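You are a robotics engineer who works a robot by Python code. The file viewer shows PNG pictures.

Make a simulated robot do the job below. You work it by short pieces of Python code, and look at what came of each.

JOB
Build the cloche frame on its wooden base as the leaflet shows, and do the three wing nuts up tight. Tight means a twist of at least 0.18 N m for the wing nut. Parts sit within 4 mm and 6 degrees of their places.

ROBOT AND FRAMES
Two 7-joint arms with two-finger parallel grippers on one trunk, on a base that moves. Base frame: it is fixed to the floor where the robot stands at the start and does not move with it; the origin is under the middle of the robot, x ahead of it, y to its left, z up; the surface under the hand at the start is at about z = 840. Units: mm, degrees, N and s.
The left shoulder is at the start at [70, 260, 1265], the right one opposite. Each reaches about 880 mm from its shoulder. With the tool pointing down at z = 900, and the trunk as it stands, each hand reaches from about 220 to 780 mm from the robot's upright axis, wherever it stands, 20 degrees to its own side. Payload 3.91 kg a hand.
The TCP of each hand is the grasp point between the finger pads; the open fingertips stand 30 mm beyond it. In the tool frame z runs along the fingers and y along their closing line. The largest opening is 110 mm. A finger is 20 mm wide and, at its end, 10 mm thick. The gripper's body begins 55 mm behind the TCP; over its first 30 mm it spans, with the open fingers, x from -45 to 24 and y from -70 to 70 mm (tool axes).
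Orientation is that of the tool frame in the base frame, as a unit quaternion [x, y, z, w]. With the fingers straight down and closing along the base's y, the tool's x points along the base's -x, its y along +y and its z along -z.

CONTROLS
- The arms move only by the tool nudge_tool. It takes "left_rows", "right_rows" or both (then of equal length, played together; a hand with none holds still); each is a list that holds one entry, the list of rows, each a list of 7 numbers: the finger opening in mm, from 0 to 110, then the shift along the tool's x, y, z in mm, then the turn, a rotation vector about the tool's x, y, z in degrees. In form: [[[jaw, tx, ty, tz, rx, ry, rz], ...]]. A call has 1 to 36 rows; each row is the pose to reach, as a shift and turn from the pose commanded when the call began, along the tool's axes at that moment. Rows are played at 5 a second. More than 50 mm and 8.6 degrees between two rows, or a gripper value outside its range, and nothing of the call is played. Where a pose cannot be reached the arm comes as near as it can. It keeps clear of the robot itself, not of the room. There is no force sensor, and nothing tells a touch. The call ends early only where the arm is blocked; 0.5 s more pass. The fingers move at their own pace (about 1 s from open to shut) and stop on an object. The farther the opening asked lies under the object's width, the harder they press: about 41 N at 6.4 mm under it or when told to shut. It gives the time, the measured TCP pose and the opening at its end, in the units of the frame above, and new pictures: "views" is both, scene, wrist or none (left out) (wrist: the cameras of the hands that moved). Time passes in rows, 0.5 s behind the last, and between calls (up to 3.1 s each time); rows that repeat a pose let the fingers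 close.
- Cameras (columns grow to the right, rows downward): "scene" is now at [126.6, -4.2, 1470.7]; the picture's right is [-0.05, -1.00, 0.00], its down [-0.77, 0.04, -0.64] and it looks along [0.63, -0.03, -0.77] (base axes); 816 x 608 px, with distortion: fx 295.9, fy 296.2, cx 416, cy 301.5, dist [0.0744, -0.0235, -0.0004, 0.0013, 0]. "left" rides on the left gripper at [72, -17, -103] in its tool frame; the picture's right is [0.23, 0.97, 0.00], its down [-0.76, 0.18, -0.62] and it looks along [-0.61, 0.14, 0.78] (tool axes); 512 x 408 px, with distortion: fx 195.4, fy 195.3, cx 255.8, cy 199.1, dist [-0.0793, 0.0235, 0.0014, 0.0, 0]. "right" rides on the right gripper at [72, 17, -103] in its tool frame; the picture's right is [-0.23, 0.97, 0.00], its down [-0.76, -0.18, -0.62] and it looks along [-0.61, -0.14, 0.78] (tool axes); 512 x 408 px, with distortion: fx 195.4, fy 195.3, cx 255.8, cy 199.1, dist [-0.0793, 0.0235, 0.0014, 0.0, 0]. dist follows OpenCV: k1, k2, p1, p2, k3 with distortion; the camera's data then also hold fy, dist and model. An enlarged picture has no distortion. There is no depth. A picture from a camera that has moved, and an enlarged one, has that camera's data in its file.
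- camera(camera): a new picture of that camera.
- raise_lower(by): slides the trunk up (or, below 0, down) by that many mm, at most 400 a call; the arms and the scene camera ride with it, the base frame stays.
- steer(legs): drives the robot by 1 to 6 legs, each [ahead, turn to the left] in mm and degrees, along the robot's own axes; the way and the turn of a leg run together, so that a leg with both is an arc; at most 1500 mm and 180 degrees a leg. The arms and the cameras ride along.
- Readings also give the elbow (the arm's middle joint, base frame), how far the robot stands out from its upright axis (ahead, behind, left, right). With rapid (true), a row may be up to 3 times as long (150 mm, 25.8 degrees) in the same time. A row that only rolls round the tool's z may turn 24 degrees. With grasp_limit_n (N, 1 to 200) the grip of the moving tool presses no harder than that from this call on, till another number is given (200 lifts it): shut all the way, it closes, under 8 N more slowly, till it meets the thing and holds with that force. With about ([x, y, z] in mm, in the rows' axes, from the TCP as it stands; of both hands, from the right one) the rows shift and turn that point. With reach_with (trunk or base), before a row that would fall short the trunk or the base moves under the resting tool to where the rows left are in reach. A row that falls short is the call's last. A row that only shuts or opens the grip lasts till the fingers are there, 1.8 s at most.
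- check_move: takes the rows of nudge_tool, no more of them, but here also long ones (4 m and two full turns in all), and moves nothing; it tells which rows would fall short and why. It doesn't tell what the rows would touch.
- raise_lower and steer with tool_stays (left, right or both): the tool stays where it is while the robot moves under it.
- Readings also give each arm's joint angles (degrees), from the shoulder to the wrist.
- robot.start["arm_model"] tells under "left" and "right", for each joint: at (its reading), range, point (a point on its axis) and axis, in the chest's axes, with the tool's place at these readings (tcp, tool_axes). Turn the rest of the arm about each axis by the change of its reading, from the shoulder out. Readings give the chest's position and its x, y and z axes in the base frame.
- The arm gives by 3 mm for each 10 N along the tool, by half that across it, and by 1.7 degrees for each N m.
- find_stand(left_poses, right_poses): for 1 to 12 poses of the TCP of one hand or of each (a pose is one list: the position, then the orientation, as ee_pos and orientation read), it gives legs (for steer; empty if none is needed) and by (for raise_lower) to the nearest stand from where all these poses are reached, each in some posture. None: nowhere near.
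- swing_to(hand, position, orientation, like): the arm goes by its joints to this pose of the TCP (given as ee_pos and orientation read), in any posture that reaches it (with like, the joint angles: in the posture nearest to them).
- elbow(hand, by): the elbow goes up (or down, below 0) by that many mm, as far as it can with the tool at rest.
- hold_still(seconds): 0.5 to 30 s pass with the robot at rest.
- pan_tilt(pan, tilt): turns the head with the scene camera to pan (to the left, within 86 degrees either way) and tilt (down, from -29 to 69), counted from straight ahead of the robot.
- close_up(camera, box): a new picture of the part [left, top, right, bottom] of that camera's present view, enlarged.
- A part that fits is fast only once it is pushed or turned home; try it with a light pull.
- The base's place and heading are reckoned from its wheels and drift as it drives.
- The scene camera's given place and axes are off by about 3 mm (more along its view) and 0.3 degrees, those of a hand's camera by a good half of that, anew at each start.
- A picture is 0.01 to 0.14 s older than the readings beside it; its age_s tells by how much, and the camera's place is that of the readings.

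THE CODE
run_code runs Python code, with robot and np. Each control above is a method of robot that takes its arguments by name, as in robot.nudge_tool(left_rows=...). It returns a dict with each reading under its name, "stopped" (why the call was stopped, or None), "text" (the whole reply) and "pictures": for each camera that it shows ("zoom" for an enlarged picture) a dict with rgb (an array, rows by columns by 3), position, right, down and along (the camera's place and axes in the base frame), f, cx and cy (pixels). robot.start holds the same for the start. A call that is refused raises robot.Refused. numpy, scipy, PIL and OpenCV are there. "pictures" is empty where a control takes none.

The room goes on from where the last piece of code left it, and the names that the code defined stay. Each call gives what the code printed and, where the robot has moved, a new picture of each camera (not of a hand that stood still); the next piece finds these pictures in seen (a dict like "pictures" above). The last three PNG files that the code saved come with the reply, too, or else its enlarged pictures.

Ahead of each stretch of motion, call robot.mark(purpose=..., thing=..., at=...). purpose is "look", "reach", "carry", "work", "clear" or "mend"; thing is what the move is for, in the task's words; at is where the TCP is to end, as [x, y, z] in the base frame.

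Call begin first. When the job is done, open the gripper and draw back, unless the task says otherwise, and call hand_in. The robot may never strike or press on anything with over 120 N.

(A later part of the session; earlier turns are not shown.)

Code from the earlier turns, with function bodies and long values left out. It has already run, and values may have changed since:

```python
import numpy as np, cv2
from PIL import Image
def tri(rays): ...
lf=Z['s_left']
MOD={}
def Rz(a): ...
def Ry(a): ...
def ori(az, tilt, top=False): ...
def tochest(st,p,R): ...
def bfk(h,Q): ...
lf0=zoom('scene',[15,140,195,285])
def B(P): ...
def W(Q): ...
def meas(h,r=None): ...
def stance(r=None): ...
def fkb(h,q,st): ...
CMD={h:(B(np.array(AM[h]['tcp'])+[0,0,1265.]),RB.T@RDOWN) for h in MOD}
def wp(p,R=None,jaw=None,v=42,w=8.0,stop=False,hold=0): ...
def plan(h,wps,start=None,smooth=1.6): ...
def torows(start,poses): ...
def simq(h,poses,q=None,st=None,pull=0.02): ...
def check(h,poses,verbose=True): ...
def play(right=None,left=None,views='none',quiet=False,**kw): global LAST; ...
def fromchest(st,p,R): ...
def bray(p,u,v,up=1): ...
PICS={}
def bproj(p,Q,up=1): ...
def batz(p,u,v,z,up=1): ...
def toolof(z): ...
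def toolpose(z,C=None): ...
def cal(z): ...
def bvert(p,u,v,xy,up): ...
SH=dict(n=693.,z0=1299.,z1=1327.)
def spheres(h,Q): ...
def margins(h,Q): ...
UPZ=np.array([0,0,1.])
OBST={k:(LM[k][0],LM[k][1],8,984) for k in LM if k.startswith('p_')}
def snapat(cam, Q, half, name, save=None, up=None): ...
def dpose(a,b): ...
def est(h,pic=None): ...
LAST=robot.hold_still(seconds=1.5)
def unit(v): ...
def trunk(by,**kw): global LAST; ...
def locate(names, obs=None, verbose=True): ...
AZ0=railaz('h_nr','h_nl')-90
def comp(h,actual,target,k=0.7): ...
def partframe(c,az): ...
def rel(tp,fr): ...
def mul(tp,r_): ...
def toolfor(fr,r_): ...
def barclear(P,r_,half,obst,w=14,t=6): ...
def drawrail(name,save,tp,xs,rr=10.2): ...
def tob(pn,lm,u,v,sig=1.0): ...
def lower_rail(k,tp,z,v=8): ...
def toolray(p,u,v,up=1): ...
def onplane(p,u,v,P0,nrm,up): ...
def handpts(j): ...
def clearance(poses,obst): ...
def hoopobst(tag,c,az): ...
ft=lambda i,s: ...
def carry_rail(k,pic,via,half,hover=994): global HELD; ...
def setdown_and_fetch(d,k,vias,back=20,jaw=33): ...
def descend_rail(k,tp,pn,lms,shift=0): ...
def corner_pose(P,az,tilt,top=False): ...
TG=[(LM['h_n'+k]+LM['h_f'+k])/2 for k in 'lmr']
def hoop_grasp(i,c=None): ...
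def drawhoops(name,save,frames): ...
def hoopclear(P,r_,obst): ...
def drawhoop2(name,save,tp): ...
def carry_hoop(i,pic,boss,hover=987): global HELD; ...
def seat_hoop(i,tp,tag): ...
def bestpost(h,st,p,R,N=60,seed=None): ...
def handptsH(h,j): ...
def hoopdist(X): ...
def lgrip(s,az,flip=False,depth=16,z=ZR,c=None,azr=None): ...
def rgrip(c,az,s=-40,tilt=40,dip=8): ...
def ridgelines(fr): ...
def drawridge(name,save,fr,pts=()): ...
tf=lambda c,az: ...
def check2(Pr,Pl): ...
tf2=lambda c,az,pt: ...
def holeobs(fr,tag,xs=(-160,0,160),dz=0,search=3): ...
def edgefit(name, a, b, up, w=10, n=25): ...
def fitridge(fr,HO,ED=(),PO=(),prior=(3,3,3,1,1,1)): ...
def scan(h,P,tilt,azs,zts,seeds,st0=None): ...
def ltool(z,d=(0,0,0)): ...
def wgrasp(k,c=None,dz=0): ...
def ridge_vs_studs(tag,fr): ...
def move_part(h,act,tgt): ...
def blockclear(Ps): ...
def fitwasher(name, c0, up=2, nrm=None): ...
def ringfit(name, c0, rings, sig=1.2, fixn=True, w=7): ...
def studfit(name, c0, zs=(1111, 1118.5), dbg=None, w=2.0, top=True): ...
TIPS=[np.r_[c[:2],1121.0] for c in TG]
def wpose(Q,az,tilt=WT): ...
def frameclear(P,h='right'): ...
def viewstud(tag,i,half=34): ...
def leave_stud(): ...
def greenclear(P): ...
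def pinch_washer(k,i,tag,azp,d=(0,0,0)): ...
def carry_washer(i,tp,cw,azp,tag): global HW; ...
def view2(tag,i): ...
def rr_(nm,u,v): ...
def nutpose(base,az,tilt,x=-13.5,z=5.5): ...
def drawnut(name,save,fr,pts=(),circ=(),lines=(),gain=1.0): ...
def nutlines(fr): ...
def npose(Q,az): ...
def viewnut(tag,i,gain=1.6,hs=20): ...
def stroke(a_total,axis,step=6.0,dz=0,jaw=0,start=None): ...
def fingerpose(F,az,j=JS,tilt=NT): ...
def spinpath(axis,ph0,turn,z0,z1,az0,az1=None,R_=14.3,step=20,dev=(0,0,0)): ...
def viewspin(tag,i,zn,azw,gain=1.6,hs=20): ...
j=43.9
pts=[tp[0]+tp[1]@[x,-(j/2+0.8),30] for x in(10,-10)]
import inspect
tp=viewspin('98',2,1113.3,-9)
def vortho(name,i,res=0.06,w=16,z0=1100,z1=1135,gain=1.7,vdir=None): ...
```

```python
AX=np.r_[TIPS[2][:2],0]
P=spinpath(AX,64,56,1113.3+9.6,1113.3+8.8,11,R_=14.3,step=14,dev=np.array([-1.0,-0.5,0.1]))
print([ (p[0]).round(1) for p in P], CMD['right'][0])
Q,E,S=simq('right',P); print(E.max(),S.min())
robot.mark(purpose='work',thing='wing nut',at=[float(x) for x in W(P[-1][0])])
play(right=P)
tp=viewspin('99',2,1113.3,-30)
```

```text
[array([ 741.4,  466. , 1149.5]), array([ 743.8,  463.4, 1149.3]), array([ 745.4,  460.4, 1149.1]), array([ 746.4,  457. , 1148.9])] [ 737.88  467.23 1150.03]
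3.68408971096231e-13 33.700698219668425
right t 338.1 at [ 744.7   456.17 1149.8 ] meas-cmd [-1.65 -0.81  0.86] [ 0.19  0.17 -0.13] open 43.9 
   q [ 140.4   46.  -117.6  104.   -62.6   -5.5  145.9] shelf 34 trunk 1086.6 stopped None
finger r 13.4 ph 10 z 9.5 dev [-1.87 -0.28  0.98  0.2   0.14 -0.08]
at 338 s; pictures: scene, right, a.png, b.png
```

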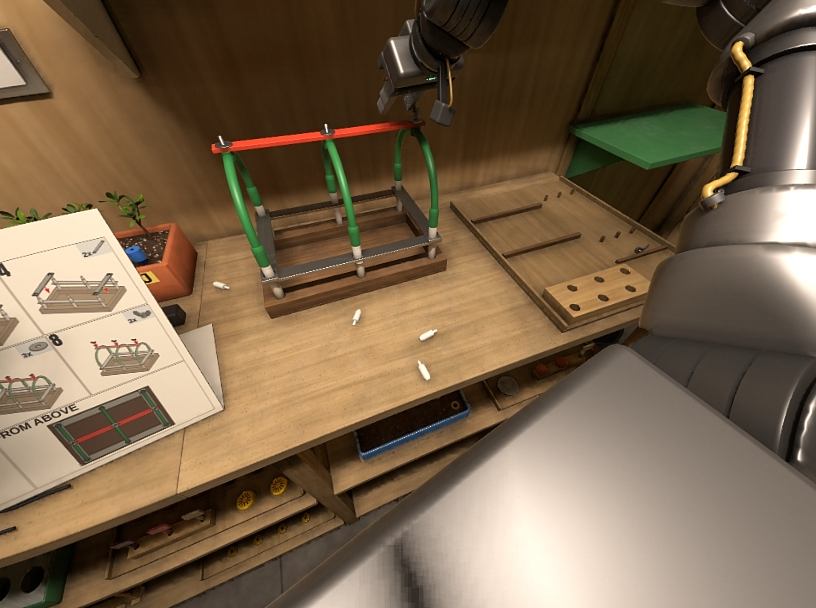

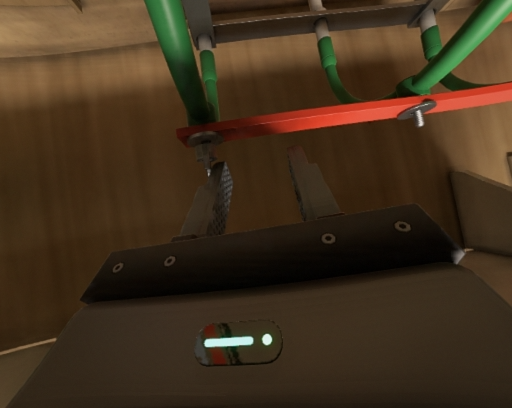

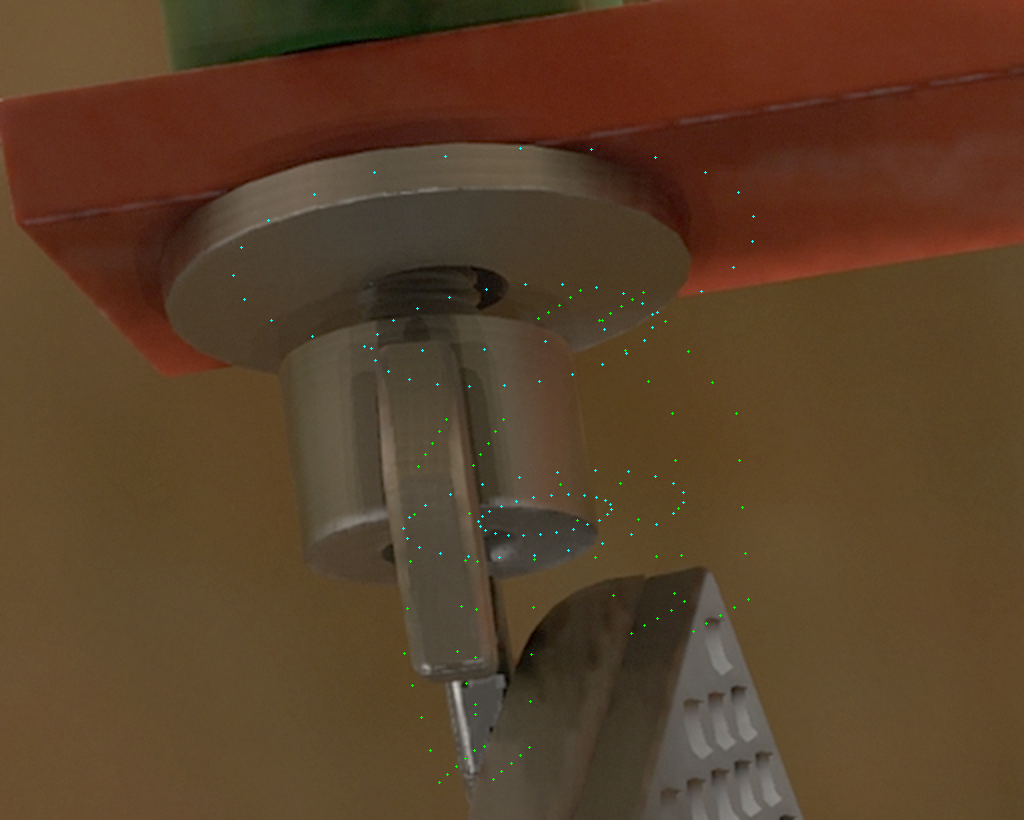

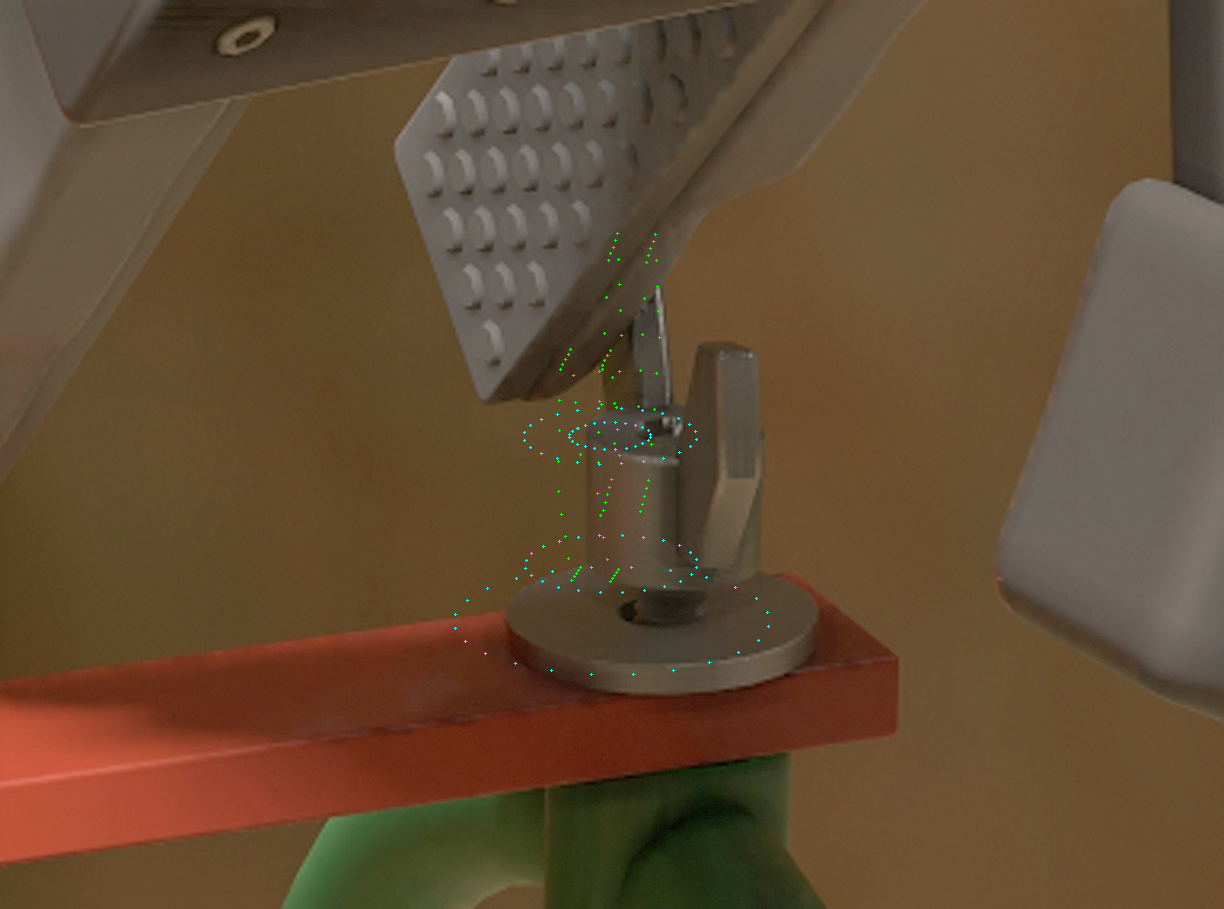

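```python
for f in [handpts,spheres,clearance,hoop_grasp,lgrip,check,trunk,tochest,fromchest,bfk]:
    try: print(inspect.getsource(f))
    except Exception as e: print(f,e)
print(OBST, TG, AZ0, stance(), SH)
print({h:(MOD[h]['lo'],MOD[h]['hi']) for h in MOD})
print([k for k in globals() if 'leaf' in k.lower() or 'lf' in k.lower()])
r=robot.camera(camera='left'); Image.fromarray(r['pictures']['left']['rgb']).resize((1024,816)).save('a.png')
r=robot.camera(camera='scene'); sc=r['pictures']['scene']; sc['cam']='scene'; sc['t']=LAST['t']; PICS['s99f']=sc; Image.fromarray(sc['rgb']).resize((1632,1216),Image.LANCZOS).save('b.png')
```

```text
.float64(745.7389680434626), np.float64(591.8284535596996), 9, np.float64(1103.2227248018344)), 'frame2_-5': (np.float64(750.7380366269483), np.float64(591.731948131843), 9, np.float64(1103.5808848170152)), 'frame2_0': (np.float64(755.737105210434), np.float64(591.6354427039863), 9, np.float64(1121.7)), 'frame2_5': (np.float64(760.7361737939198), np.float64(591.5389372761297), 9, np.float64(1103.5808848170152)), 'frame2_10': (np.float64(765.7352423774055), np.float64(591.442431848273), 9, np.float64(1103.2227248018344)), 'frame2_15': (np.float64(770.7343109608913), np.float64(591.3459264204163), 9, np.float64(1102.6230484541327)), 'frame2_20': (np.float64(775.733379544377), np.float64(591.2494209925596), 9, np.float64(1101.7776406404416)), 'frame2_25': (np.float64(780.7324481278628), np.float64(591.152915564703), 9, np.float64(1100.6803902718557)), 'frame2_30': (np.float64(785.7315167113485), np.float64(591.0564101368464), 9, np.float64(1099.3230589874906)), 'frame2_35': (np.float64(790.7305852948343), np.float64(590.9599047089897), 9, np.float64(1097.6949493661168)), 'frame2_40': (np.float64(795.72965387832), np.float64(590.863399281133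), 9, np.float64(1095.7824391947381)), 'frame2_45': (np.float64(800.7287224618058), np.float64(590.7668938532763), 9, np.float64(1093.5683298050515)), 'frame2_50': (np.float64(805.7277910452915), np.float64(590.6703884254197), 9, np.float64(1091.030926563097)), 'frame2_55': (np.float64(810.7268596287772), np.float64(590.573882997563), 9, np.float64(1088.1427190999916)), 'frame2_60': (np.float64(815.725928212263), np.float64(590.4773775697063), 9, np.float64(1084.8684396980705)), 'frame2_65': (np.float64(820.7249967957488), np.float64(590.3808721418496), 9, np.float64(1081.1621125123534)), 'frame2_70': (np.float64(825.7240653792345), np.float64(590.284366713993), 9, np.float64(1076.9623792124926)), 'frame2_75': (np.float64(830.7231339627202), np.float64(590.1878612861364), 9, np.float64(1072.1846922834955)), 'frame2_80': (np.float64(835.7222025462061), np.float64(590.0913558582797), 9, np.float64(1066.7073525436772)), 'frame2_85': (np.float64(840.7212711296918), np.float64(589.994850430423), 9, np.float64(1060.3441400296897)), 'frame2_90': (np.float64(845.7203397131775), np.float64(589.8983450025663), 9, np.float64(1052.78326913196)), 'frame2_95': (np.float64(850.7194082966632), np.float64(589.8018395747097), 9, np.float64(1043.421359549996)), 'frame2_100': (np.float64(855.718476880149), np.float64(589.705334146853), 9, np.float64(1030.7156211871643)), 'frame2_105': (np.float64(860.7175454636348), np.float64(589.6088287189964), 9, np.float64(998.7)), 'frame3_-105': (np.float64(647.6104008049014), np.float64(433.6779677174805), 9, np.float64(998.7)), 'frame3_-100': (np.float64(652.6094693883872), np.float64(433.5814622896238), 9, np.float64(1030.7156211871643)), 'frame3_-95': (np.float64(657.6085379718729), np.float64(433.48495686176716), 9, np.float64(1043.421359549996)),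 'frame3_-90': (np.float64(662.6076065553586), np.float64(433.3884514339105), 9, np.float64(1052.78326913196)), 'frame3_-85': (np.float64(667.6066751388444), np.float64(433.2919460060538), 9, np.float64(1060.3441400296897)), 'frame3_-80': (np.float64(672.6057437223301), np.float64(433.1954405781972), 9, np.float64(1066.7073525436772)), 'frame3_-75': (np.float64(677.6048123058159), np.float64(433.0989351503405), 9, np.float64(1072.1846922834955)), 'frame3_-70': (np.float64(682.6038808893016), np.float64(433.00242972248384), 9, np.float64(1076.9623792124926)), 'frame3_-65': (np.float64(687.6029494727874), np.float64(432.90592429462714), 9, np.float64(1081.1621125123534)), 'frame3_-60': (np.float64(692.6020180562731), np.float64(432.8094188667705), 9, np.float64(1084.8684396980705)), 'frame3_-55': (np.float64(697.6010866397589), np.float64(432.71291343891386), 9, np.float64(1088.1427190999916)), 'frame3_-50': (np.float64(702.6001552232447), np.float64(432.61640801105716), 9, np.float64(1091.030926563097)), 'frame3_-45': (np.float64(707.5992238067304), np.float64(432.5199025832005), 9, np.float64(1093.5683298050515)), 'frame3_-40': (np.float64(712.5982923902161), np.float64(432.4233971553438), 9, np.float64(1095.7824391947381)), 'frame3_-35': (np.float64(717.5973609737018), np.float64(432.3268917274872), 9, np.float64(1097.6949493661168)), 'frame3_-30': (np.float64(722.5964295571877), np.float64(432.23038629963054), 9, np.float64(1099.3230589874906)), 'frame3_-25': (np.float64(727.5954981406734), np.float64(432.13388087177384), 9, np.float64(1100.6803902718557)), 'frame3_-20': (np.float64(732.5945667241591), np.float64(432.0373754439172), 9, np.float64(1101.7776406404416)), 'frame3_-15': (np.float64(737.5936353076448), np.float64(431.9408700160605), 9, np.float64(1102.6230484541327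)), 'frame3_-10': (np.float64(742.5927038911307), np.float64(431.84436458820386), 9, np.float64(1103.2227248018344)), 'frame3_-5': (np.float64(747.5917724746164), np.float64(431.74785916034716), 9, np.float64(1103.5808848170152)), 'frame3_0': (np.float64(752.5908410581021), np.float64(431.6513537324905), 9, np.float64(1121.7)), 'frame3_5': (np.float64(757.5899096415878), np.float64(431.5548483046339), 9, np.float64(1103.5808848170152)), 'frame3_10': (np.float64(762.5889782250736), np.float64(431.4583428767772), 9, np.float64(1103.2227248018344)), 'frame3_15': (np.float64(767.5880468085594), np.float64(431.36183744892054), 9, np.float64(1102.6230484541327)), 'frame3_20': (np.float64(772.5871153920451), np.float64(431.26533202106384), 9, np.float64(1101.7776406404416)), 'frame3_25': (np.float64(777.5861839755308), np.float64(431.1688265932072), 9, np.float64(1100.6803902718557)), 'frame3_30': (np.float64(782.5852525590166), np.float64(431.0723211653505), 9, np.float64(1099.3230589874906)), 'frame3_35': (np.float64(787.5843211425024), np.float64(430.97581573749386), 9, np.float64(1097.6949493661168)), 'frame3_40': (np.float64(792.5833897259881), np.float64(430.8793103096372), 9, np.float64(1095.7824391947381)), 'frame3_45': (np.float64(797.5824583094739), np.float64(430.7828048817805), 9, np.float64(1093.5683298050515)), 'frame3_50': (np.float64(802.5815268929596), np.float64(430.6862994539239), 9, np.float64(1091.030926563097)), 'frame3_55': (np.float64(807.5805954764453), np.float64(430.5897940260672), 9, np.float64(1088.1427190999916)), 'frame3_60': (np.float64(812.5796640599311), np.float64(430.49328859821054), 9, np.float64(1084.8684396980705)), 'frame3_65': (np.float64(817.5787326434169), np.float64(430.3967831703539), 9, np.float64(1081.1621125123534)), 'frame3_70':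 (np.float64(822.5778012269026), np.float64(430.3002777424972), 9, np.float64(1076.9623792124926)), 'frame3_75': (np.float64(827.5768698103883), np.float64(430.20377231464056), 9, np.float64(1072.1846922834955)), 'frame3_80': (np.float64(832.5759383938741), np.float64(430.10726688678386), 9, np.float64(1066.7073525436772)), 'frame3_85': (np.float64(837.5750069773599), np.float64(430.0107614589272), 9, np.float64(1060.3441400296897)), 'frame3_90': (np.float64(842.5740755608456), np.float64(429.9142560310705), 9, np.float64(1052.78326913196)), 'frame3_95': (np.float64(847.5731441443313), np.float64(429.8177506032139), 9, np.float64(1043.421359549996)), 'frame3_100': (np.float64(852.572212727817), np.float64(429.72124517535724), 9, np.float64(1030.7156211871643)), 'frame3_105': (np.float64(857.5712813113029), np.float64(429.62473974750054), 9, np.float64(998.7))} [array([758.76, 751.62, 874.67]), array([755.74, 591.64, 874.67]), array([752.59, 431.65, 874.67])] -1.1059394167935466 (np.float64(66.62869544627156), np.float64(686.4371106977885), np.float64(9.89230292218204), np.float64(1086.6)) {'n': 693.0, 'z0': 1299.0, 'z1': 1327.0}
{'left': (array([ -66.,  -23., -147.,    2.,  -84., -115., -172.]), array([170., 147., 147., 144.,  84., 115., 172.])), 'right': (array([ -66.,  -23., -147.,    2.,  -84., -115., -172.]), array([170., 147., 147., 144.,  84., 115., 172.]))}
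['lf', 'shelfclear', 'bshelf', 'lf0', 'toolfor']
at 338 s; pictures: a.png, b.png
```

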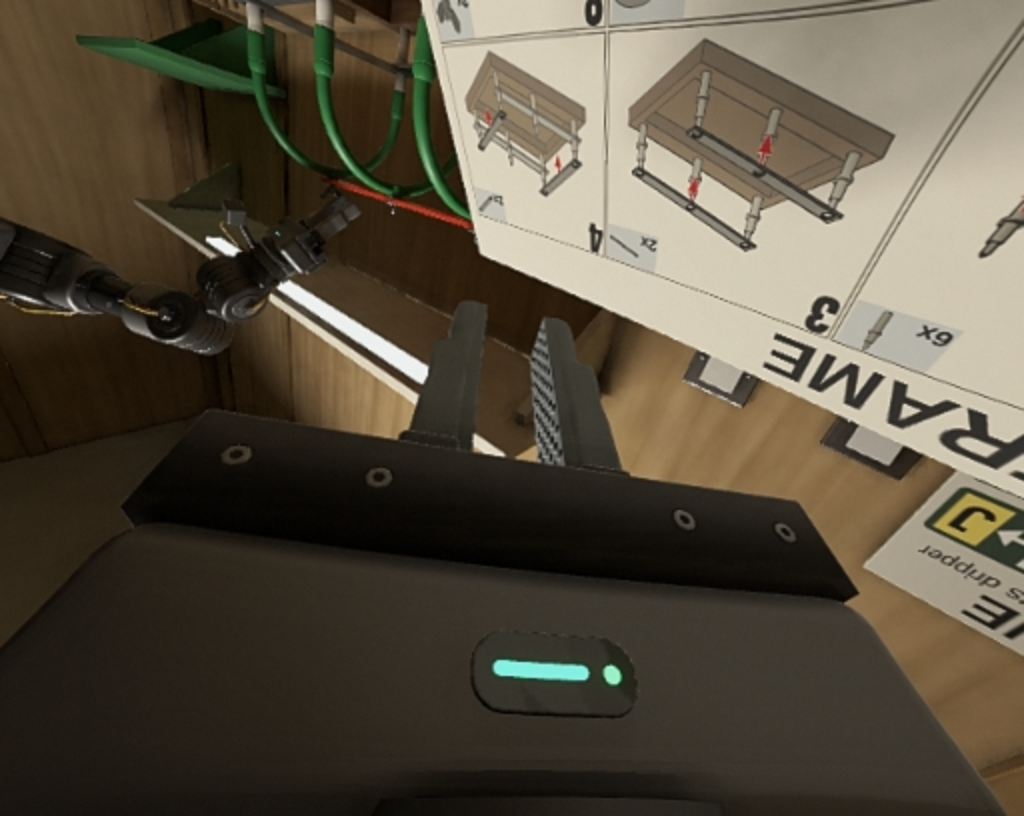

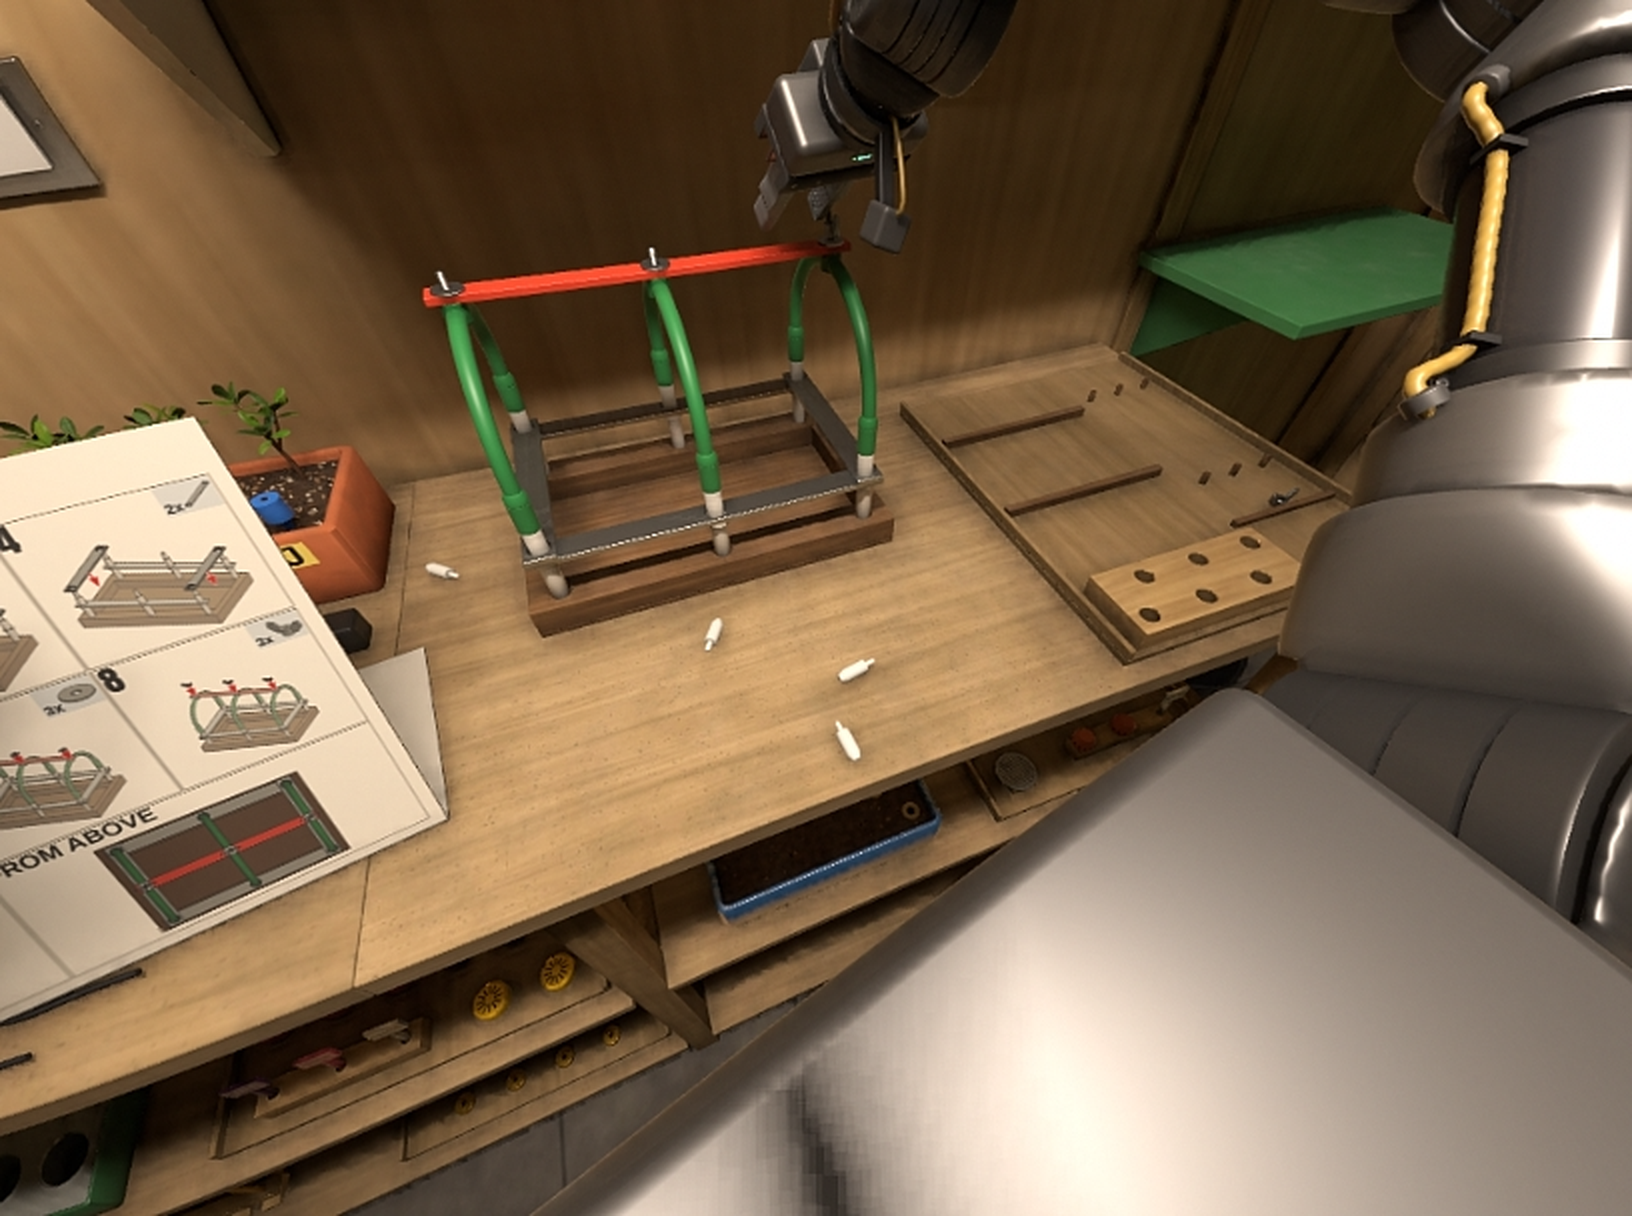

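```python
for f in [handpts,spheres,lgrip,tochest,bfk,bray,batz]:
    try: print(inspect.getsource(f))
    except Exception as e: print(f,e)
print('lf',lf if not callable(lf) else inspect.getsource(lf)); print('lf0',lf0)
lp=robot.camera(camera='left')['pictures']['left']; lp['cam']='left'; lp['t']=LAST['t']; lp['cmd']=CMD['left']; lp['meas']=meas('left'); lp['fk']=fkb('left',LAST['left_joint angles'],stance())[:2]; PICS['l99f']=lp
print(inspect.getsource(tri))
```

```text
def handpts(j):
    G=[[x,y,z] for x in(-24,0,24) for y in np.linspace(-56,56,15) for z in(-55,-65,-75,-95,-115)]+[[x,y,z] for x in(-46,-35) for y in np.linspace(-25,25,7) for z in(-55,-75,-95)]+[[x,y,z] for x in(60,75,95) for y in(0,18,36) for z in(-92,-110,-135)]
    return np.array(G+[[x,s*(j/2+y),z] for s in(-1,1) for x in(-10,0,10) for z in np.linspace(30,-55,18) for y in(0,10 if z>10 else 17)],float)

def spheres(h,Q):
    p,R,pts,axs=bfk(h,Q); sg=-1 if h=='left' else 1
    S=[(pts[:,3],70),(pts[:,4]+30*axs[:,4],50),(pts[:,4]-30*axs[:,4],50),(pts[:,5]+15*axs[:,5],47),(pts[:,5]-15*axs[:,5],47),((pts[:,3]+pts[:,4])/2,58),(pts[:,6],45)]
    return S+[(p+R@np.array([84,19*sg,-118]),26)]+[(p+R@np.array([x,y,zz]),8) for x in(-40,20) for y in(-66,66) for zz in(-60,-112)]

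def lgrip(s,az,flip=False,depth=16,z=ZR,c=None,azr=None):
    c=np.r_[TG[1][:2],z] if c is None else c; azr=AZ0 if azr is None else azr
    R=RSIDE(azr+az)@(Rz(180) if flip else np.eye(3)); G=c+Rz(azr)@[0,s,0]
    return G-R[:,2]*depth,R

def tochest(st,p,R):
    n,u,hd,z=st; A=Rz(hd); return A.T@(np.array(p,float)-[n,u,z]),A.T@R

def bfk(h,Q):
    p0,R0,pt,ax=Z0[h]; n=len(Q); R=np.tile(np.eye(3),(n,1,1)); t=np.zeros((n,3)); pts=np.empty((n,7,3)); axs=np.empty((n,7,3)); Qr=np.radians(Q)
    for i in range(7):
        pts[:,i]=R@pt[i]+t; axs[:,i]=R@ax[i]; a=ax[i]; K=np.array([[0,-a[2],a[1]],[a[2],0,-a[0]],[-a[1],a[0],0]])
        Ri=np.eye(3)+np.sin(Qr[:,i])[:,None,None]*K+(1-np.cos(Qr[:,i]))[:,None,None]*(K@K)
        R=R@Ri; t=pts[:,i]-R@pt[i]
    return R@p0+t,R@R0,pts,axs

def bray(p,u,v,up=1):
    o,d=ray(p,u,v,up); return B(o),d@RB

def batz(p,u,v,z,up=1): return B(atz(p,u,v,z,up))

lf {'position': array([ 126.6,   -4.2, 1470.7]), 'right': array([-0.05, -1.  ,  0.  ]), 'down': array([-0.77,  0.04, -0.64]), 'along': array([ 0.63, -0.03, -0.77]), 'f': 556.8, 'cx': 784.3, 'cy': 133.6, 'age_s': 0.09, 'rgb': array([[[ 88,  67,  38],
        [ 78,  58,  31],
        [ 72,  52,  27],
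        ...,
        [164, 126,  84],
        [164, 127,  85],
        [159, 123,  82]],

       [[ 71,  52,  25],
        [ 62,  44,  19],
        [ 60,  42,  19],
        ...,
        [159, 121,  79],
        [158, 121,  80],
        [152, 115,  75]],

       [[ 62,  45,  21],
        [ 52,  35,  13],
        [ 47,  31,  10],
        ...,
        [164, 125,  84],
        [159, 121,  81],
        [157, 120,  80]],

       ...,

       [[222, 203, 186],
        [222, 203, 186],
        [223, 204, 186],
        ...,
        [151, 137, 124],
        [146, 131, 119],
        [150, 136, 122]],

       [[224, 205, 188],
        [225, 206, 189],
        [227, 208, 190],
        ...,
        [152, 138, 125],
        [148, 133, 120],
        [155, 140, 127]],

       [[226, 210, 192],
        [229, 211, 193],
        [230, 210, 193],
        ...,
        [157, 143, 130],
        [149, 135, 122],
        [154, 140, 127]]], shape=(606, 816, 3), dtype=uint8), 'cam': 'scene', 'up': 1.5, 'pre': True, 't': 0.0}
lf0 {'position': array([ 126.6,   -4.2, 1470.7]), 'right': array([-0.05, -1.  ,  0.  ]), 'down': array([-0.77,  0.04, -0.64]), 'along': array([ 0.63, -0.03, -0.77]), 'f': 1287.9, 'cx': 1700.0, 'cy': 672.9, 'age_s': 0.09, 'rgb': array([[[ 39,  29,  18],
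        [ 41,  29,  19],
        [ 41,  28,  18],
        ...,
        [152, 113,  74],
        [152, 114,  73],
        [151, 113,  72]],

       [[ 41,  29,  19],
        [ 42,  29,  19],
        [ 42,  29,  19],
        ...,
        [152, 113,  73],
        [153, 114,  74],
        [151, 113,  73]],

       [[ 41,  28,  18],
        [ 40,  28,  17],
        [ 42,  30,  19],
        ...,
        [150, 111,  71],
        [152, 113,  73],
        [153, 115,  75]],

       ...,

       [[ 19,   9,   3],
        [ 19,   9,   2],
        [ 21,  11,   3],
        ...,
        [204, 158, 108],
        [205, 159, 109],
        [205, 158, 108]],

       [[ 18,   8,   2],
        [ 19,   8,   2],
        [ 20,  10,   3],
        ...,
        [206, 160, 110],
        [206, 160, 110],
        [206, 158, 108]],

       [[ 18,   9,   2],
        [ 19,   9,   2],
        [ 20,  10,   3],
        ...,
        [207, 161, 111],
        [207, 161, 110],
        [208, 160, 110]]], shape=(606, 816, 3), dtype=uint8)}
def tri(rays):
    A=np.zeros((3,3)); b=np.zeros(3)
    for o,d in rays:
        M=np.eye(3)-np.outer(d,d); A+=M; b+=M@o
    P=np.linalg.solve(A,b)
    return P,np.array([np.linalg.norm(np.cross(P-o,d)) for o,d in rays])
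at 338 s; pictures: none, as the robot has not moved
```

```python
s=cal('s99f'); l=cal('l99f')
top,res=tri([bray(s,194,418,2),bray(l,481,256,2)]); print('top right corner',top,res)
b0=batz(s,447,820,841,2); b1=batz(s,0,1022,841,2); bk=batz(s,425,648,841,2); print(b0,b1,bk)
e1=unit(b1-b0); LEAF=np.array([b0+a*e1+(top-b0)*t for a in np.arange(0,520,15) for t in np.linspace(0,1,24)]+[bk+a*e1+(top-bk)*t for a in np.arange(0,520,15) for t in np.linspace(0,1,18)])
print(e1, np.linalg.norm(top-b0))
p,R,pts,axs=bfk('left',np.array([LAST['left_joint angles']])); st=stance(); print((pts[0]@Rz(st[2]).T+[st[0],st[1],st[3]]).round())
p,R,pts,axs=bfk('right',np.array([LAST['right_joint angles']])); print((pts[0]@Rz(st[2]).T+[st[0],st[1],st[3]]).round())
print('bench front edge',batz(s,600,905,840,2),batz(s,1120,700,840,2))
```

```text
top right corner [ 621.15  879.95 1105.38] [0.95 0.95]
[475.03 864.34 841.  ] [ 445.79 1117.71  841.  ] [664.17 884.6  841.  ]
[-0.11  0.99  0.  ] 302.48037528406053
[[ 103.  883. 1087.]
 [  91.  955. 1087.]
 [  94. 1068. 1087.]
 [ 131. 1332. 1097.]
 [ 304. 1188. 1161.]
 [ 361. 1137. 1148.]
 [ 401. 1101. 1138.]]
[[ 168.  514. 1087.]
 [ 180.  442. 1087.]
 [ 244.  370. 1147.]
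 [ 412.  226. 1295.]
 [ 548.  414. 1327.]
 [ 601.  429. 1273.]
 [ 642.  437. 1237.]]
bench front edge [366.88 767.25 840.  ] [357.51 314.6  840.  ]
at 338 s; pictures: none, as the robot has not moved
```

```python
from scipy.spatial import cKDTree
KLEAF=cKDTree(LEAF)
def armsph(h,Q,st=None):
    st=st or stance(); p,R,pts,axs=bfk(h,Q); S=spheres(h,Q)+[(pts[:,3]*(1-t)+pts[:,4]*t,56) for t in(.25,.75)]+[(pts[:,2]*(1-t)+pts[:,3]*t,65) for t in(0,.33,.66)]
    return [(c@Rz(st[2]).T+[st[0],st[1],st[3]],r) for c,r in S]
def leafclear(h,P,Q,st=None):
    a=np.min([KLEAF.query(c)[0]-r for c,r in armsph(h,Q,st)],0); b=np.array([KLEAF.query(handptsH(h,j)@R.T+p)[0].min() for p,R,j in P]); return np.minimum(a,b)
def benchclear(h,Q,st=None): return np.min([np.hypot(np.maximum(362-c[:,0],0),np.maximum(c[:,2]-858,0))-r for c,r in armsph(h,Q,st)],0)
def armhoop(h,Q,st=None): return np.min([hoopdist(c)-r for c,r in armsph(h,Q,st)],0)
def steady(i,beta,gam,pitch=0,depth=14):
    A=Rz(AZ0); G=np.r_[TG[i][:2],989.7]+A@np.array([-105*np.cos(np.radians(beta)),0,105*np.sin(np.radians(beta))])
    R=A@Ry(beta)@Rz(gam)@Ry(-pitch)@ori(0,90); return G-R[:,2]*depth,R
p,R=steady(2,20,-30,0); print(p,R.round(2))
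st=stance()
for i in(2,1,0):
  for beta in(15,):
    for gam in(0,-15,-30,-45):
      for pitch in(0,15):
        p,R=steady(i,beta,gam,pitch); sc,q,sh,mg,e=bestpost('left',st,p,R,seed=LAST['left_joint angles'])
        Q=q[None]; X=handptsH('left',36)@R.T+p
        print(i,beta,gam,pitch,'q',q,'mg',mg,'e',e,'leaf %.0f bench %.0f armhoop %.0f handhoop %.0f'%(leafclear('left',[(p,R,36)],Q)[0],benchclear('left',Q)[0],armhoop('left',Q)[0],hoopdist(X).min()))
```

```text
[ 642.69  440.77 1029.76] [[-0.34  0.49  0.8 ]
 [ 0.01  0.86 -0.52]
 [-0.94 -0.17 -0.3 ]]
2 15 0 0 q [ 78. -23. -82.  66.  -2. -91.  83.] mg 0 e 171.1 leaf 48 bench 63 armhoop 22 handhoop 11
2 15 0 15 q [  86.  -23. -100.   66.    3.  -91.   96.] mg 0 e 171.2 leaf 61 bench 45 armhoop 20 handhoop 11
2 15 -15 0 q [ 77. -23. -80.  73. -10. -77.  88.] mg 0 e 82.1 leaf 46 bench 69 armhoop 7 handhoop 10
2 15 -15 15 q [  86.  -23. -103.   73.   12.  -77.   93.] mg 0 e 86.3 leaf 60 bench 41 armhoop 0 handhoop 10
2 15 -30 0 q [ 81. -22. -82.  78. -18. -59. 100.] mg 1 e 0.0 leaf 50 bench 79 armhoop 57 handhoop 10
2 15 -30 15 q [ 79. -23. -99.  77.  25. -59.  78.] mg 0 e 0.0 leaf 47 bench 47 armhoop 59 handhoop 10
2 15 -45 0 q [ 84. -16. -86.  80. -13. -39. 101.] mg 7 e 0.0 leaf 42 bench 80 armhoop 37 handhoop 10
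2 15 -45 15 q [ 75. -16. -94.  79.  19. -39.  79.] mg 7 e 0.0 leaf 23 bench 37 armhoop 29 handhoop 10
1 15 0 0 q [ 76. -13. -82.  95.   7. -98.  73.] mg 10 e 0.0 leaf 21 bench 75 armhoop 82 handhoop 11
1 15 0 15 q [ 89. -13. -99.  95.  -8. -98. 106.] mg 10 e 0.0 leaf 48 bench 50 armhoop 76 handhoop 11
1 15 -15 0 q [ 68.  -7. -70. 102. -12. -83.  77.] mg 16 e 0.0 leaf 3 bench 29 armhoop 77 handhoop 10
1 15 -15 15 q [  96.   -8. -110.  102.    9.  -83.  107.] mg 15 e 0.0 leaf 61 bench 47 armhoop 75 handhoop 10
1 15 -30 0 q [ 86.   2. -83. 104. -28. -59. 115.] mg 25 e 0.0 leaf 32 bench 89 armhoop 57 handhoop 10
1 15 -30 15 q [ 75.   1. -95. 104.  33. -58.  62.] mg 24 e 0.0 leaf 6 bench 49 armhoop 61 handhoop 10
1 15 -45 0 q [ 84.   8. -86. 103. -14. -38. 103.] mg 31 e 0.0 leaf 28 bench 77 armhoop 38 handhoop 10
1 15 -45 15 q [ 75.   8. -92. 103.  18. -38.  78.] mg 31 e 0.0 leaf 4 bench 41 armhoop 35 handhoop 10
0 15 0 0 q [ 69.   9. -72. 116.   3. -96.  66.] mg 19 e 0.0 leaf 3 bench 32 armhoop 83 handhoop 11
0 15 0 15 q [  99.    8. -113.  116.    6.  -95.  107.] mg 20 e 0.0 leaf 44 bench 50 armhoop 78 handhoop 11
0 15 -15 0 q [ 42.  -4. -30. 119. -32. -81.  51.] mg 19 e 0.0 leaf 20 bench -70 armhoop 83 handhoop 10
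0 15 -15 15 q [ 68.  15. -90. 118.  58. -65.  29.] mg 26 e 0.0 leaf 7 bench 19 armhoop 78 handhoop 10
0 15 -30 0 q [ 60.  16. -45. 117. -51. -52.  96.] mg 27 e 0.0 leaf 1 bench -7 armhoop 81 handhoop 10
0 15 -30 15 q [  86.   25. -107.  118.   33.  -50.   76.] mg 26 e 0.0 leaf -5 bench 49 armhoop 77 handhoop 10
0 15 -45 0 q [ 60.  22. -45. 112. -44. -29.  89.] mg 32 e 0.0 leaf -14 bench -2 armhoop 85 handhoop 10
0 15 -45 15 q [ 43.  16. -36. 113. -28. -27.  66.] mg 31 e 0.0 leaf -30 bench -49 armhoop 78 handhoop 10
at 338 s; pictures: none, as the robot has not moved
```

```python
def lpath(i,beta,gam,pitch,back=60):
    p,R=steady(i,beta,gam,pitch); pre=p-R[:,2]*back
    return p,R,pre
for gam,pitch in((-35,5),(-42,5),(-42,12),(-50,8)):
    p,R,pre=lpath(2,18,gam,pitch)
    P=plan('left',[wp([505,800,1075],None,36,v=46),wp(pre+[-22,50,6],R,40,v=46),wp(pre,R,40,v=30)])
    for pull in(0.0,0.02,0.1):
        Q,E,S=simq('left',P+[(p,R,40)],pull=pull); PP=P+[(p,R,40)]
        print(gam,pitch,pull,len(P),'E %.1f'%E.max(),'q',Q[-1].round(),'mg',margins('left',Q).min().round(),'leaf',leafclear('left',PP,Q).round()[[0,2,4,6,8,10,-1]],'bench %.0f armhoop %.0f'%(benchclear('left',Q).min(),armhoop('left',Q).min()),'hand',frameclear(PP,'left')[-6:])
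    c=robot.check_move(left_rows=[torows(CMD['left'],PP)]); print(c['text'], [k for k in c])
```

```text
-35 5 0.0 14 E 8.2 q [ 101.  -22. -102.   80.  -18.  -49.  133.] mg 0.0 leaf [ 59.  56.  69.  80.  90.  83. 102.] bench 82 armhoop 53 hand [53, 55, 68, 47, 40, 12]
-35 5 0.02 14 E 7.7 q [  99.  -21. -100.   80.  -17.  -50.  129.] mg 0.0 leaf [59. 56. 69. 80. 97. 86. 94.] bench 82 armhoop 53 hand [53, 55, 68, 47, 40, 12]
-35 5 0.1 14 E 6.4 q [ 92. -20. -94.  80. -15. -51. 117.] mg 0.0 leaf [ 59.  56.  69.  80. 115.  81.  70.] bench 82 armhoop 53 hand [53, 55, 68, 47, 40, 12]
left hand would fall short: row 5 (row 5: joint 4 at its end (1 is at the shoulder); short by 35.0 mm and 0.0 degrees; another posture of the arm reaches the last pose; with reach_with the robot looks for a place from which the rows are in reach) ['stopped', 'text', 'left hand would fall short', 'pictures']
-42 5 0.0 14 E 8.1 q [ 87. -17. -91.  81.  -8. -44. 107.] mg 0.0 leaf [59. 56. 68. 75. 57. 38. 51.] bench 80 armhoop 43 hand [48, 49, 60, 47, 40, 12]
-42 5 0.02 14 E 7.7 q [ 88. -17. -92.  81.  -8. -44. 108.] mg 0.0 leaf [59. 56. 68. 75. 63. 42. 52.] bench 80 armhoop 43 hand [48, 49, 60, 47, 40, 12]
-42 5 0.1 14 E 6.4 q [ 86. -17. -90.  81.  -8. -44. 105.] mg 0.0 leaf [59. 56. 68. 75. 78. 50. 48.] bench 80 armhoop 43 hand [48, 49, 60, 47, 40, 12]
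every row is in reach ['stopped', 'text', 'every row is in reach', 'pictures']
-42 12 0.0 14 E 8.2 q [ 72. -17. -83.  81.   8. -44.  77.] mg 0.0 leaf [59. 56. 68. 74. 22.  2. 23.] bench 40 armhoop 43 hand [47, 48, 60, 46, 38, 12]
-42 12 0.02 14 E 7.7 q [ 73. -17. -85.  81.   8. -44.  79.] mg 0.0 leaf [59. 56. 68. 74. 26.  4. 24.] bench 50 armhoop 43 hand [47, 48, 60, 46, 38, 12]
-42 12 0.1 14 E 6.4 q [ 76. -17. -87.  81.   8. -45.  83.] mg 0.0 leaf [59. 56. 68. 74. 38. 11. 27.] bench 63 armhoop 43 hand [47, 48, 60, 46, 38, 12]
left hand would fall short: row 5 (row 5: joint 4 at its end (1 is at the shoulder); short by 23.0 mm and 0.0 degrees; another posture of the arm reaches the last pose; with reach_with the robot looks for a place from which the rows are in reach) ['stopped', 'text', 'left hand would fall short', 'pictures']
-50 8 0.0 14 E 8.0 q [ 76. -14. -83.  80.  -2. -34.  88.] mg 0.0 leaf [59. 56. 67. 69. 33. 10. 23.] bench 68 armhoop 24 hand [42, 39, 48, 40, 39, 12]
-50 8 0.02 14 E 7.6 q [ 77. -14. -85.  80.  -2. -34.  90.] mg 0.0 leaf [59. 56. 67. 69. 37. 12. 25.] bench 70 armhoop 24 hand [42, 39, 48, 40, 39, 12]
-50 8 0.1 14 E 6.3 q [ 79. -14. -86.  80.  -1. -34.  92.] mg 0.0 leaf [59. 56. 67. 69. 50. 20. 27.] bench 70 armhoop 24 hand [42, 39, 48, 40, 39, 12]
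every row is in reach ['stopped', 'text', 'every row is in reach', 'pictures']
at 338 s; pictures: scene
```

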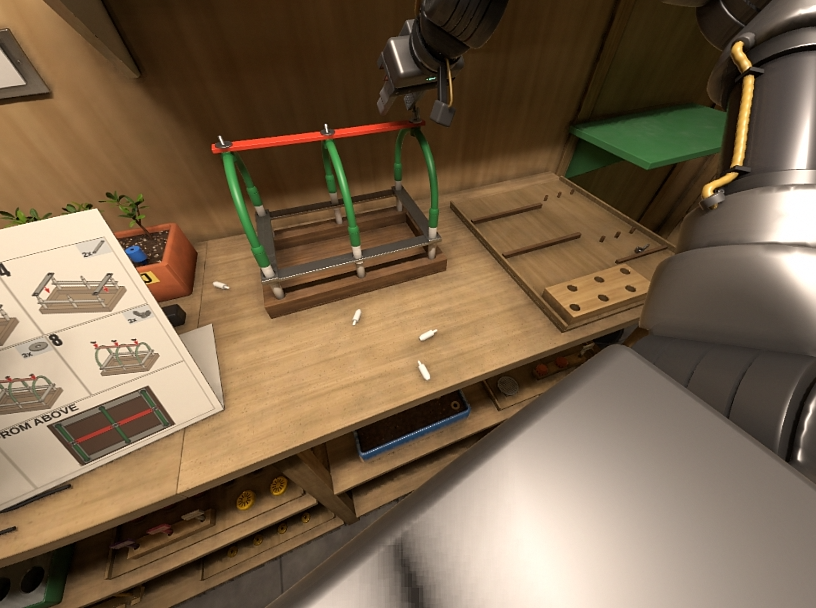

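```python
def ridepose(h,poses,st1,q=None,st0=None,n=6):
    # joints after the robot has moved from st0 to st1 under the resting tool
    st0=np.array(st0 or stance()); q=LAST[h+'_joint angles'] if q is None else q
    for t in np.linspace(0,1,n+1)[1:]:
        Q,E,S=simq(h,poses,q,tuple(st0+(np.array(st1)-st0)*t)); q=Q[-1]
    return q
def azrange(i,st,q,tilt=50):
    base=np.r_[TIPS[i][:2],1109.3]; f=lambda a:(*nutpose(base,a,tilt,x=0,z=2),10)
    P=plan('right',[wp(f(20)[0],f(20)[1],10)]); Q,E,S=simq('right',P,q,st); q0=Q[-1]; out=[]
    for sg in(1,-1):
        A=20+sg*np.arange(0,70,3); Q,E,S=simq('right',[f(a) for a in A],q0,st); m=MOD['right']; mg=np.minimum(Q-m['lo'],m['hi']-Q).min(1)
        ok=(E<1)&(S>10)&(mg>3); k=len(ok) if ok.all() else np.argmin(ok); out.append(int(A[k-1]) if k else None)
    return out
st0=stance(); cur=[(*CMD['right'],44)]
for db,dh,dz in((0,0,0),(70,0,0),(120,0,0),(70,-10,0),(120,-10,0),(70,0,-50),(70,0,50),(70,8,0)):
    st=(st0[0]-db*np.cos(np.radians(st0[2])),st0[1]-db*np.sin(np.radians(st0[2])),st0[2]+dh,st0[3]+dz)
    qr=ridepose('right',cur,st); ql=ridepose('left',[(*CMD['left'],20)],st); s=''
    for i in(2,1,0):
        p,R,pre=lpath(i,18,-33,3)
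        P=plan('left',[wp([530,850,1108],ori(-45,80),36,v=46),wp(pre,R,40,v=30),wp(p,R,40)]); Q,E,S=simq('left',P,ql,st)
        s+=' | E%.0f mg%.0f leaf%.0f/%.0f bench%.0f'%(E.max(),margins('left',Q).min(),leafclear('left',P,Q,st).min(),leafclear('left',P,Q,st)[-1],benchclear('left',Q,st).min())
    print(db,dh,dz,[azrange(i,st,qr) for i in(2,1,0)],s)
```

```text
0 0 0 [[41, -7], [44, 5], [44, 5]]  | E0 mg2 leaf44/77 bench88 | E0 mg6 leaf37/37 bench88 | E0 mg6 leaf-2/-2 bench88
70 0 0 [[41, -19], [44, -10], [44, -10]]  | E0 mg2 leaf44/122 bench88 | E0 mg20 leaf42/73 bench88 | E0 mg20 leaf-2/-2 bench88
120 0 0 [[41, -25], [41, -22], [44, 2]]  | E9 mg0 leaf44/170 bench88 | E0 mg25 leaf42/79 bench88 | E0 mg30 leaf-2/-2 bench88
70 -10 0 [[41, -25], [44, -22], [44, 8]]  | E0 mg11 leaf44/81 bench88 | E0 mg11 leaf42/51 bench88 | E0 mg11 leaf-2/-2 bench88
120 -10 0 [[41, -34], [41, -13], [None, None]]  | E0 mg15 leaf44/118 bench88 | E0 mg21 leaf42/73 bench88 | E0 mg21 leaf-2/-2 bench88
70 0 -50 [[41, -19], [44, -13], [44, -4]]  | E0 mg1 leaf44/122 bench88 | E0 mg22 leaf42/80 bench88 | E0 mg22 leaf-2/-2 bench88
70 0 50 [[41, -16], [44, -7], [44, -13]]  | E0 mg2 leaf44/127 bench88 | E0 mg19 leaf42/68 bench88 | E0 mg19 leaf-2/-2 bench88
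70 8 0 [[41, -13], [44, -4], [44, -4]]  | E124 mg0 leaf44/120 bench83 | E0 mg16 leaf42/77 bench88 | E0 mg27 leaf-2/-2 bench88
at 338 s; pictures: none, as the robot has not moved
```

```python
for gam,pitch,beta in((-35,3,20),(-38,3,20),(-38,0,20),(-38,3,26)):
    p,R,pre=lpath(2,beta,gam,pitch,back=52)
    P=plan('left',[wp([532,860,1110],ori(-46,80),30,v=46),wp(pre+[-30,75,16],R,40,v=46),wp(pre,R,40,v=30)]); PP=P+[(p,R,40)]
    for pull in(0.0,0.1):
        Q,E,S=simq('left',PP,pull=pull)
        print(gam,pitch,beta,pull,len(P),'E %.1f'%E.max(),'q',Q[-1].round(),'mg',margins('left',Q).round()[[1,3]],'leaf',leafclear('left',PP,Q).round()[[0,2,4,5,6,7,8,9,10,-1]],'bench %.0f armhoop %.0f'%(benchclear('left',Q).min(),armhoop('left',Q).min()),'hand',frameclear(PP,'left')[-8:])
    Pr=spinpath(AX,8,-45,1113.3+8.8,1113.3+9,11,step=-15,dev=np.array([-1.0,-0.5,0.1])); Pr=Pr+[Pr[-1]]*(len(PP)-len(Pr))
    c=check2(Pr,PP)
```

```text
-35 3 20 0.0 15 E 0.0 q [100. -21. -97.  78. -24. -46. 133.] mg [2. 7.] leaf [58. 48. 54. 52. 63. 93. 87. 84. 83. 98.] bench 96 armhoop 53 hand [82, 53, 47, 57, 58, 39, 33, 12]
-35 3 20 0.1 15 E 0.0 q [ 89. -20. -86.  78. -23. -50. 115.] mg [3. 7.] leaf [58. 48. 54. 52. 63. 90. 82. 74. 65. 64.] bench 96 armhoop 53 hand [82, 53, 47, 57, 58, 39, 33, 12]
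every row is in reach
-38 3 20 0.0 15 E 0.0 q [ 95. -19. -94.  79. -20. -45. 124.] mg [4. 7.] leaf [58. 48. 54. 51. 61. 88. 77. 70. 67. 79.] bench 95 armhoop 50 hand [82, 51, 45, 54, 58, 39, 33, 12]
-38 3 20 0.1 15 E 0.0 q [ 87. -19. -85.  79. -20. -47. 111.] mg [4. 7.] leaf [58. 48. 54. 51. 61. 85. 72. 62. 54. 56.] bench 95 armhoop 50 hand [82, 51, 45, 54, 58, 39, 33, 12]
every row is in reach
-38 0 20 0.0 15 E 0.0 q [ 97. -20. -93.  78. -25. -41. 129.] mg [3. 7.] leaf [58. 48. 54. 51. 61. 91. 87. 82. 80. 88.] bench 102 armhoop 50 hand [82, 52, 45, 54, 59, 39, 33, 12]
-38 0 20 0.1 15 E 0.0 q [ 89. -19. -84.  78. -26. -45. 115.] mg [4. 7.] leaf [58. 48. 54. 51. 61. 91. 82. 73. 66. 61.] bench 102 armhoop 50 hand [82, 52, 45, 54, 59, 39, 33, 12]
every row is in reach
-38 3 26 0.0 15 E 0.0 q [100. -20. -92.  76. -28. -38. 135.] mg [3. 7.] leaf [58. 48. 54. 52. 62. 92. 95. 92. 91. 97.] bench 119 armhoop 50 hand [82, 52, 45, 54, 59, 39, 33, 12]
-38 3 26 0.1 15 E 0.0 q [ 90. -20. -81.  76. -30. -43. 120.] mg [3. 7.] leaf [58. 48. 54. 52. 62. 92. 90. 82. 75. 67.] bench 119 armhoop 50 hand [82, 52, 45, 54, 59, 39, 33, 12]
every row is in reach
at 338 s; pictures: scene
```

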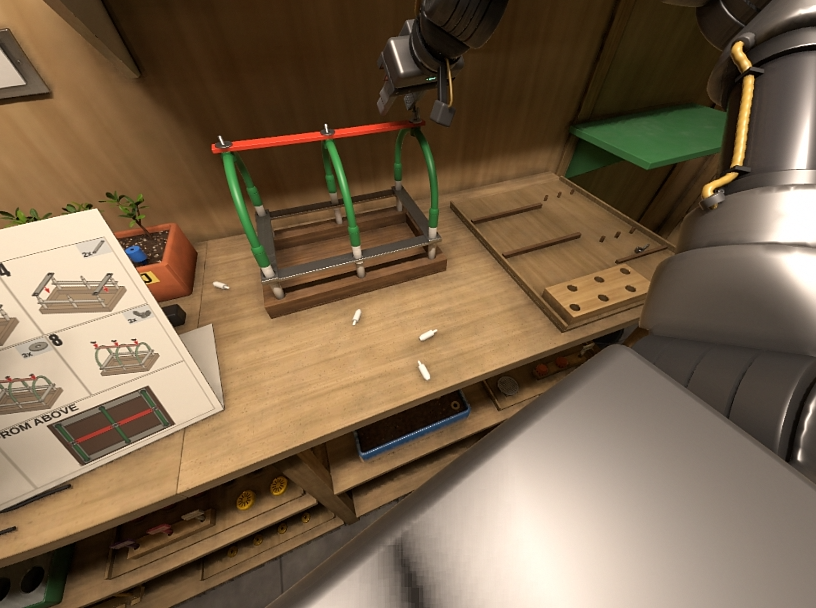

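```python
def handhand(pr,pl):
    A=handptsH('right',pr[2])@pr[1].T+pr[0]; Bq=handptsH('left',pl[2])@pl[1].T+pl[0]; return cKDTree(A).query(Bq)[0].min()
pL,RL,pre=lpath(2,20,-38,3,back=52)
print([round(handhand((*nutpose(np.r_[TIPS[2][:2],1109.3],a,50,x=0,z=2),14),(pL,RL,14))) for a in(-10,0,20,44)], handhand((*CMD['right'],44),(pL,RL,14)))
P=plan('left',[wp([532,860,1110],ori(-46,80),30,v=46),wp(pre+[-30,75,16],RL,40,v=46),wp(pre,RL,40,v=30)])
Pr=spinpath(AX,8,-45,1113.3+8.8,1113.3+9,11,step=-15,dev=np.array([-1.0,-0.5,0.1]))
robot.mark(purpose='reach',thing='hoop (to steady it for the wing nut)',at=[float(x) for x in W(pL)])
play(right=Pr,left=P)
def hooplines(i):
    a=np.radians(np.arange(-10,60,5)); A=Rz(AZ0); return np.r_[TG[i][:2],989.7]+np.c_[-105*np.cos(a),0*a,105*np.sin(a)]@A.T
G=pL+RL[:,2]*14
z=snapat('left',G,90,'l100'); tp=toolpose(z); print('left dev',dpose(tp,CMD['left']).round(2))
v=unit(np.cross(UPZ,G-B(cal('l100')['position'])))
drawnut('l100','a.png',None,list(hooplines(2)),[],[(q+v*7,q+v*7.01) for q in hooplines(2)]+[(q-v*7,q-v*7.01) for q in hooplines(2)],gain=1.4)
snapat('scene',G+[0,0,30],70,'s100'); drawnut('s100','b.png',None,list(hooplines(2))+[TIPS[2]]+[tp[0]+tp[1]@[x,y,30] for x in(-10,10) for y in(-20,20)],[(np.r_[TIPS[2][:2],1109.3],12.5)],gain=1.4);
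```

```text
[35, 35, 56, 96] 47.033897277750576
right t 341.5 at [ 740.86  465.41 1148.5 ] meas-cmd [ 0.07 -1.01 -0.64] [ 0.19  0.17 -0.13] open 43.9 
   q [ 140.3   45.1 -117.1  105.   -63.2   -6.   147.8] shelf 37 trunk 1087.1 stopped None
left t 341.5 at [ 606.51  476.88 1039.1 ] meas-cmd [ 1.77  1.79 -1.03] [ 0.02 -0.07 -0.03] open 39.8 
   q [ 96.1 -13.6 -90.4  92.9 -27.  -52.  129.4] shelf 215 trunk 1087.1 stopped None
left dev [ 1.79  1.82  0.37  0.01 -0.13 -0.  ]
at 342 s; pictures: scene, right, left, a.png, b.png
```

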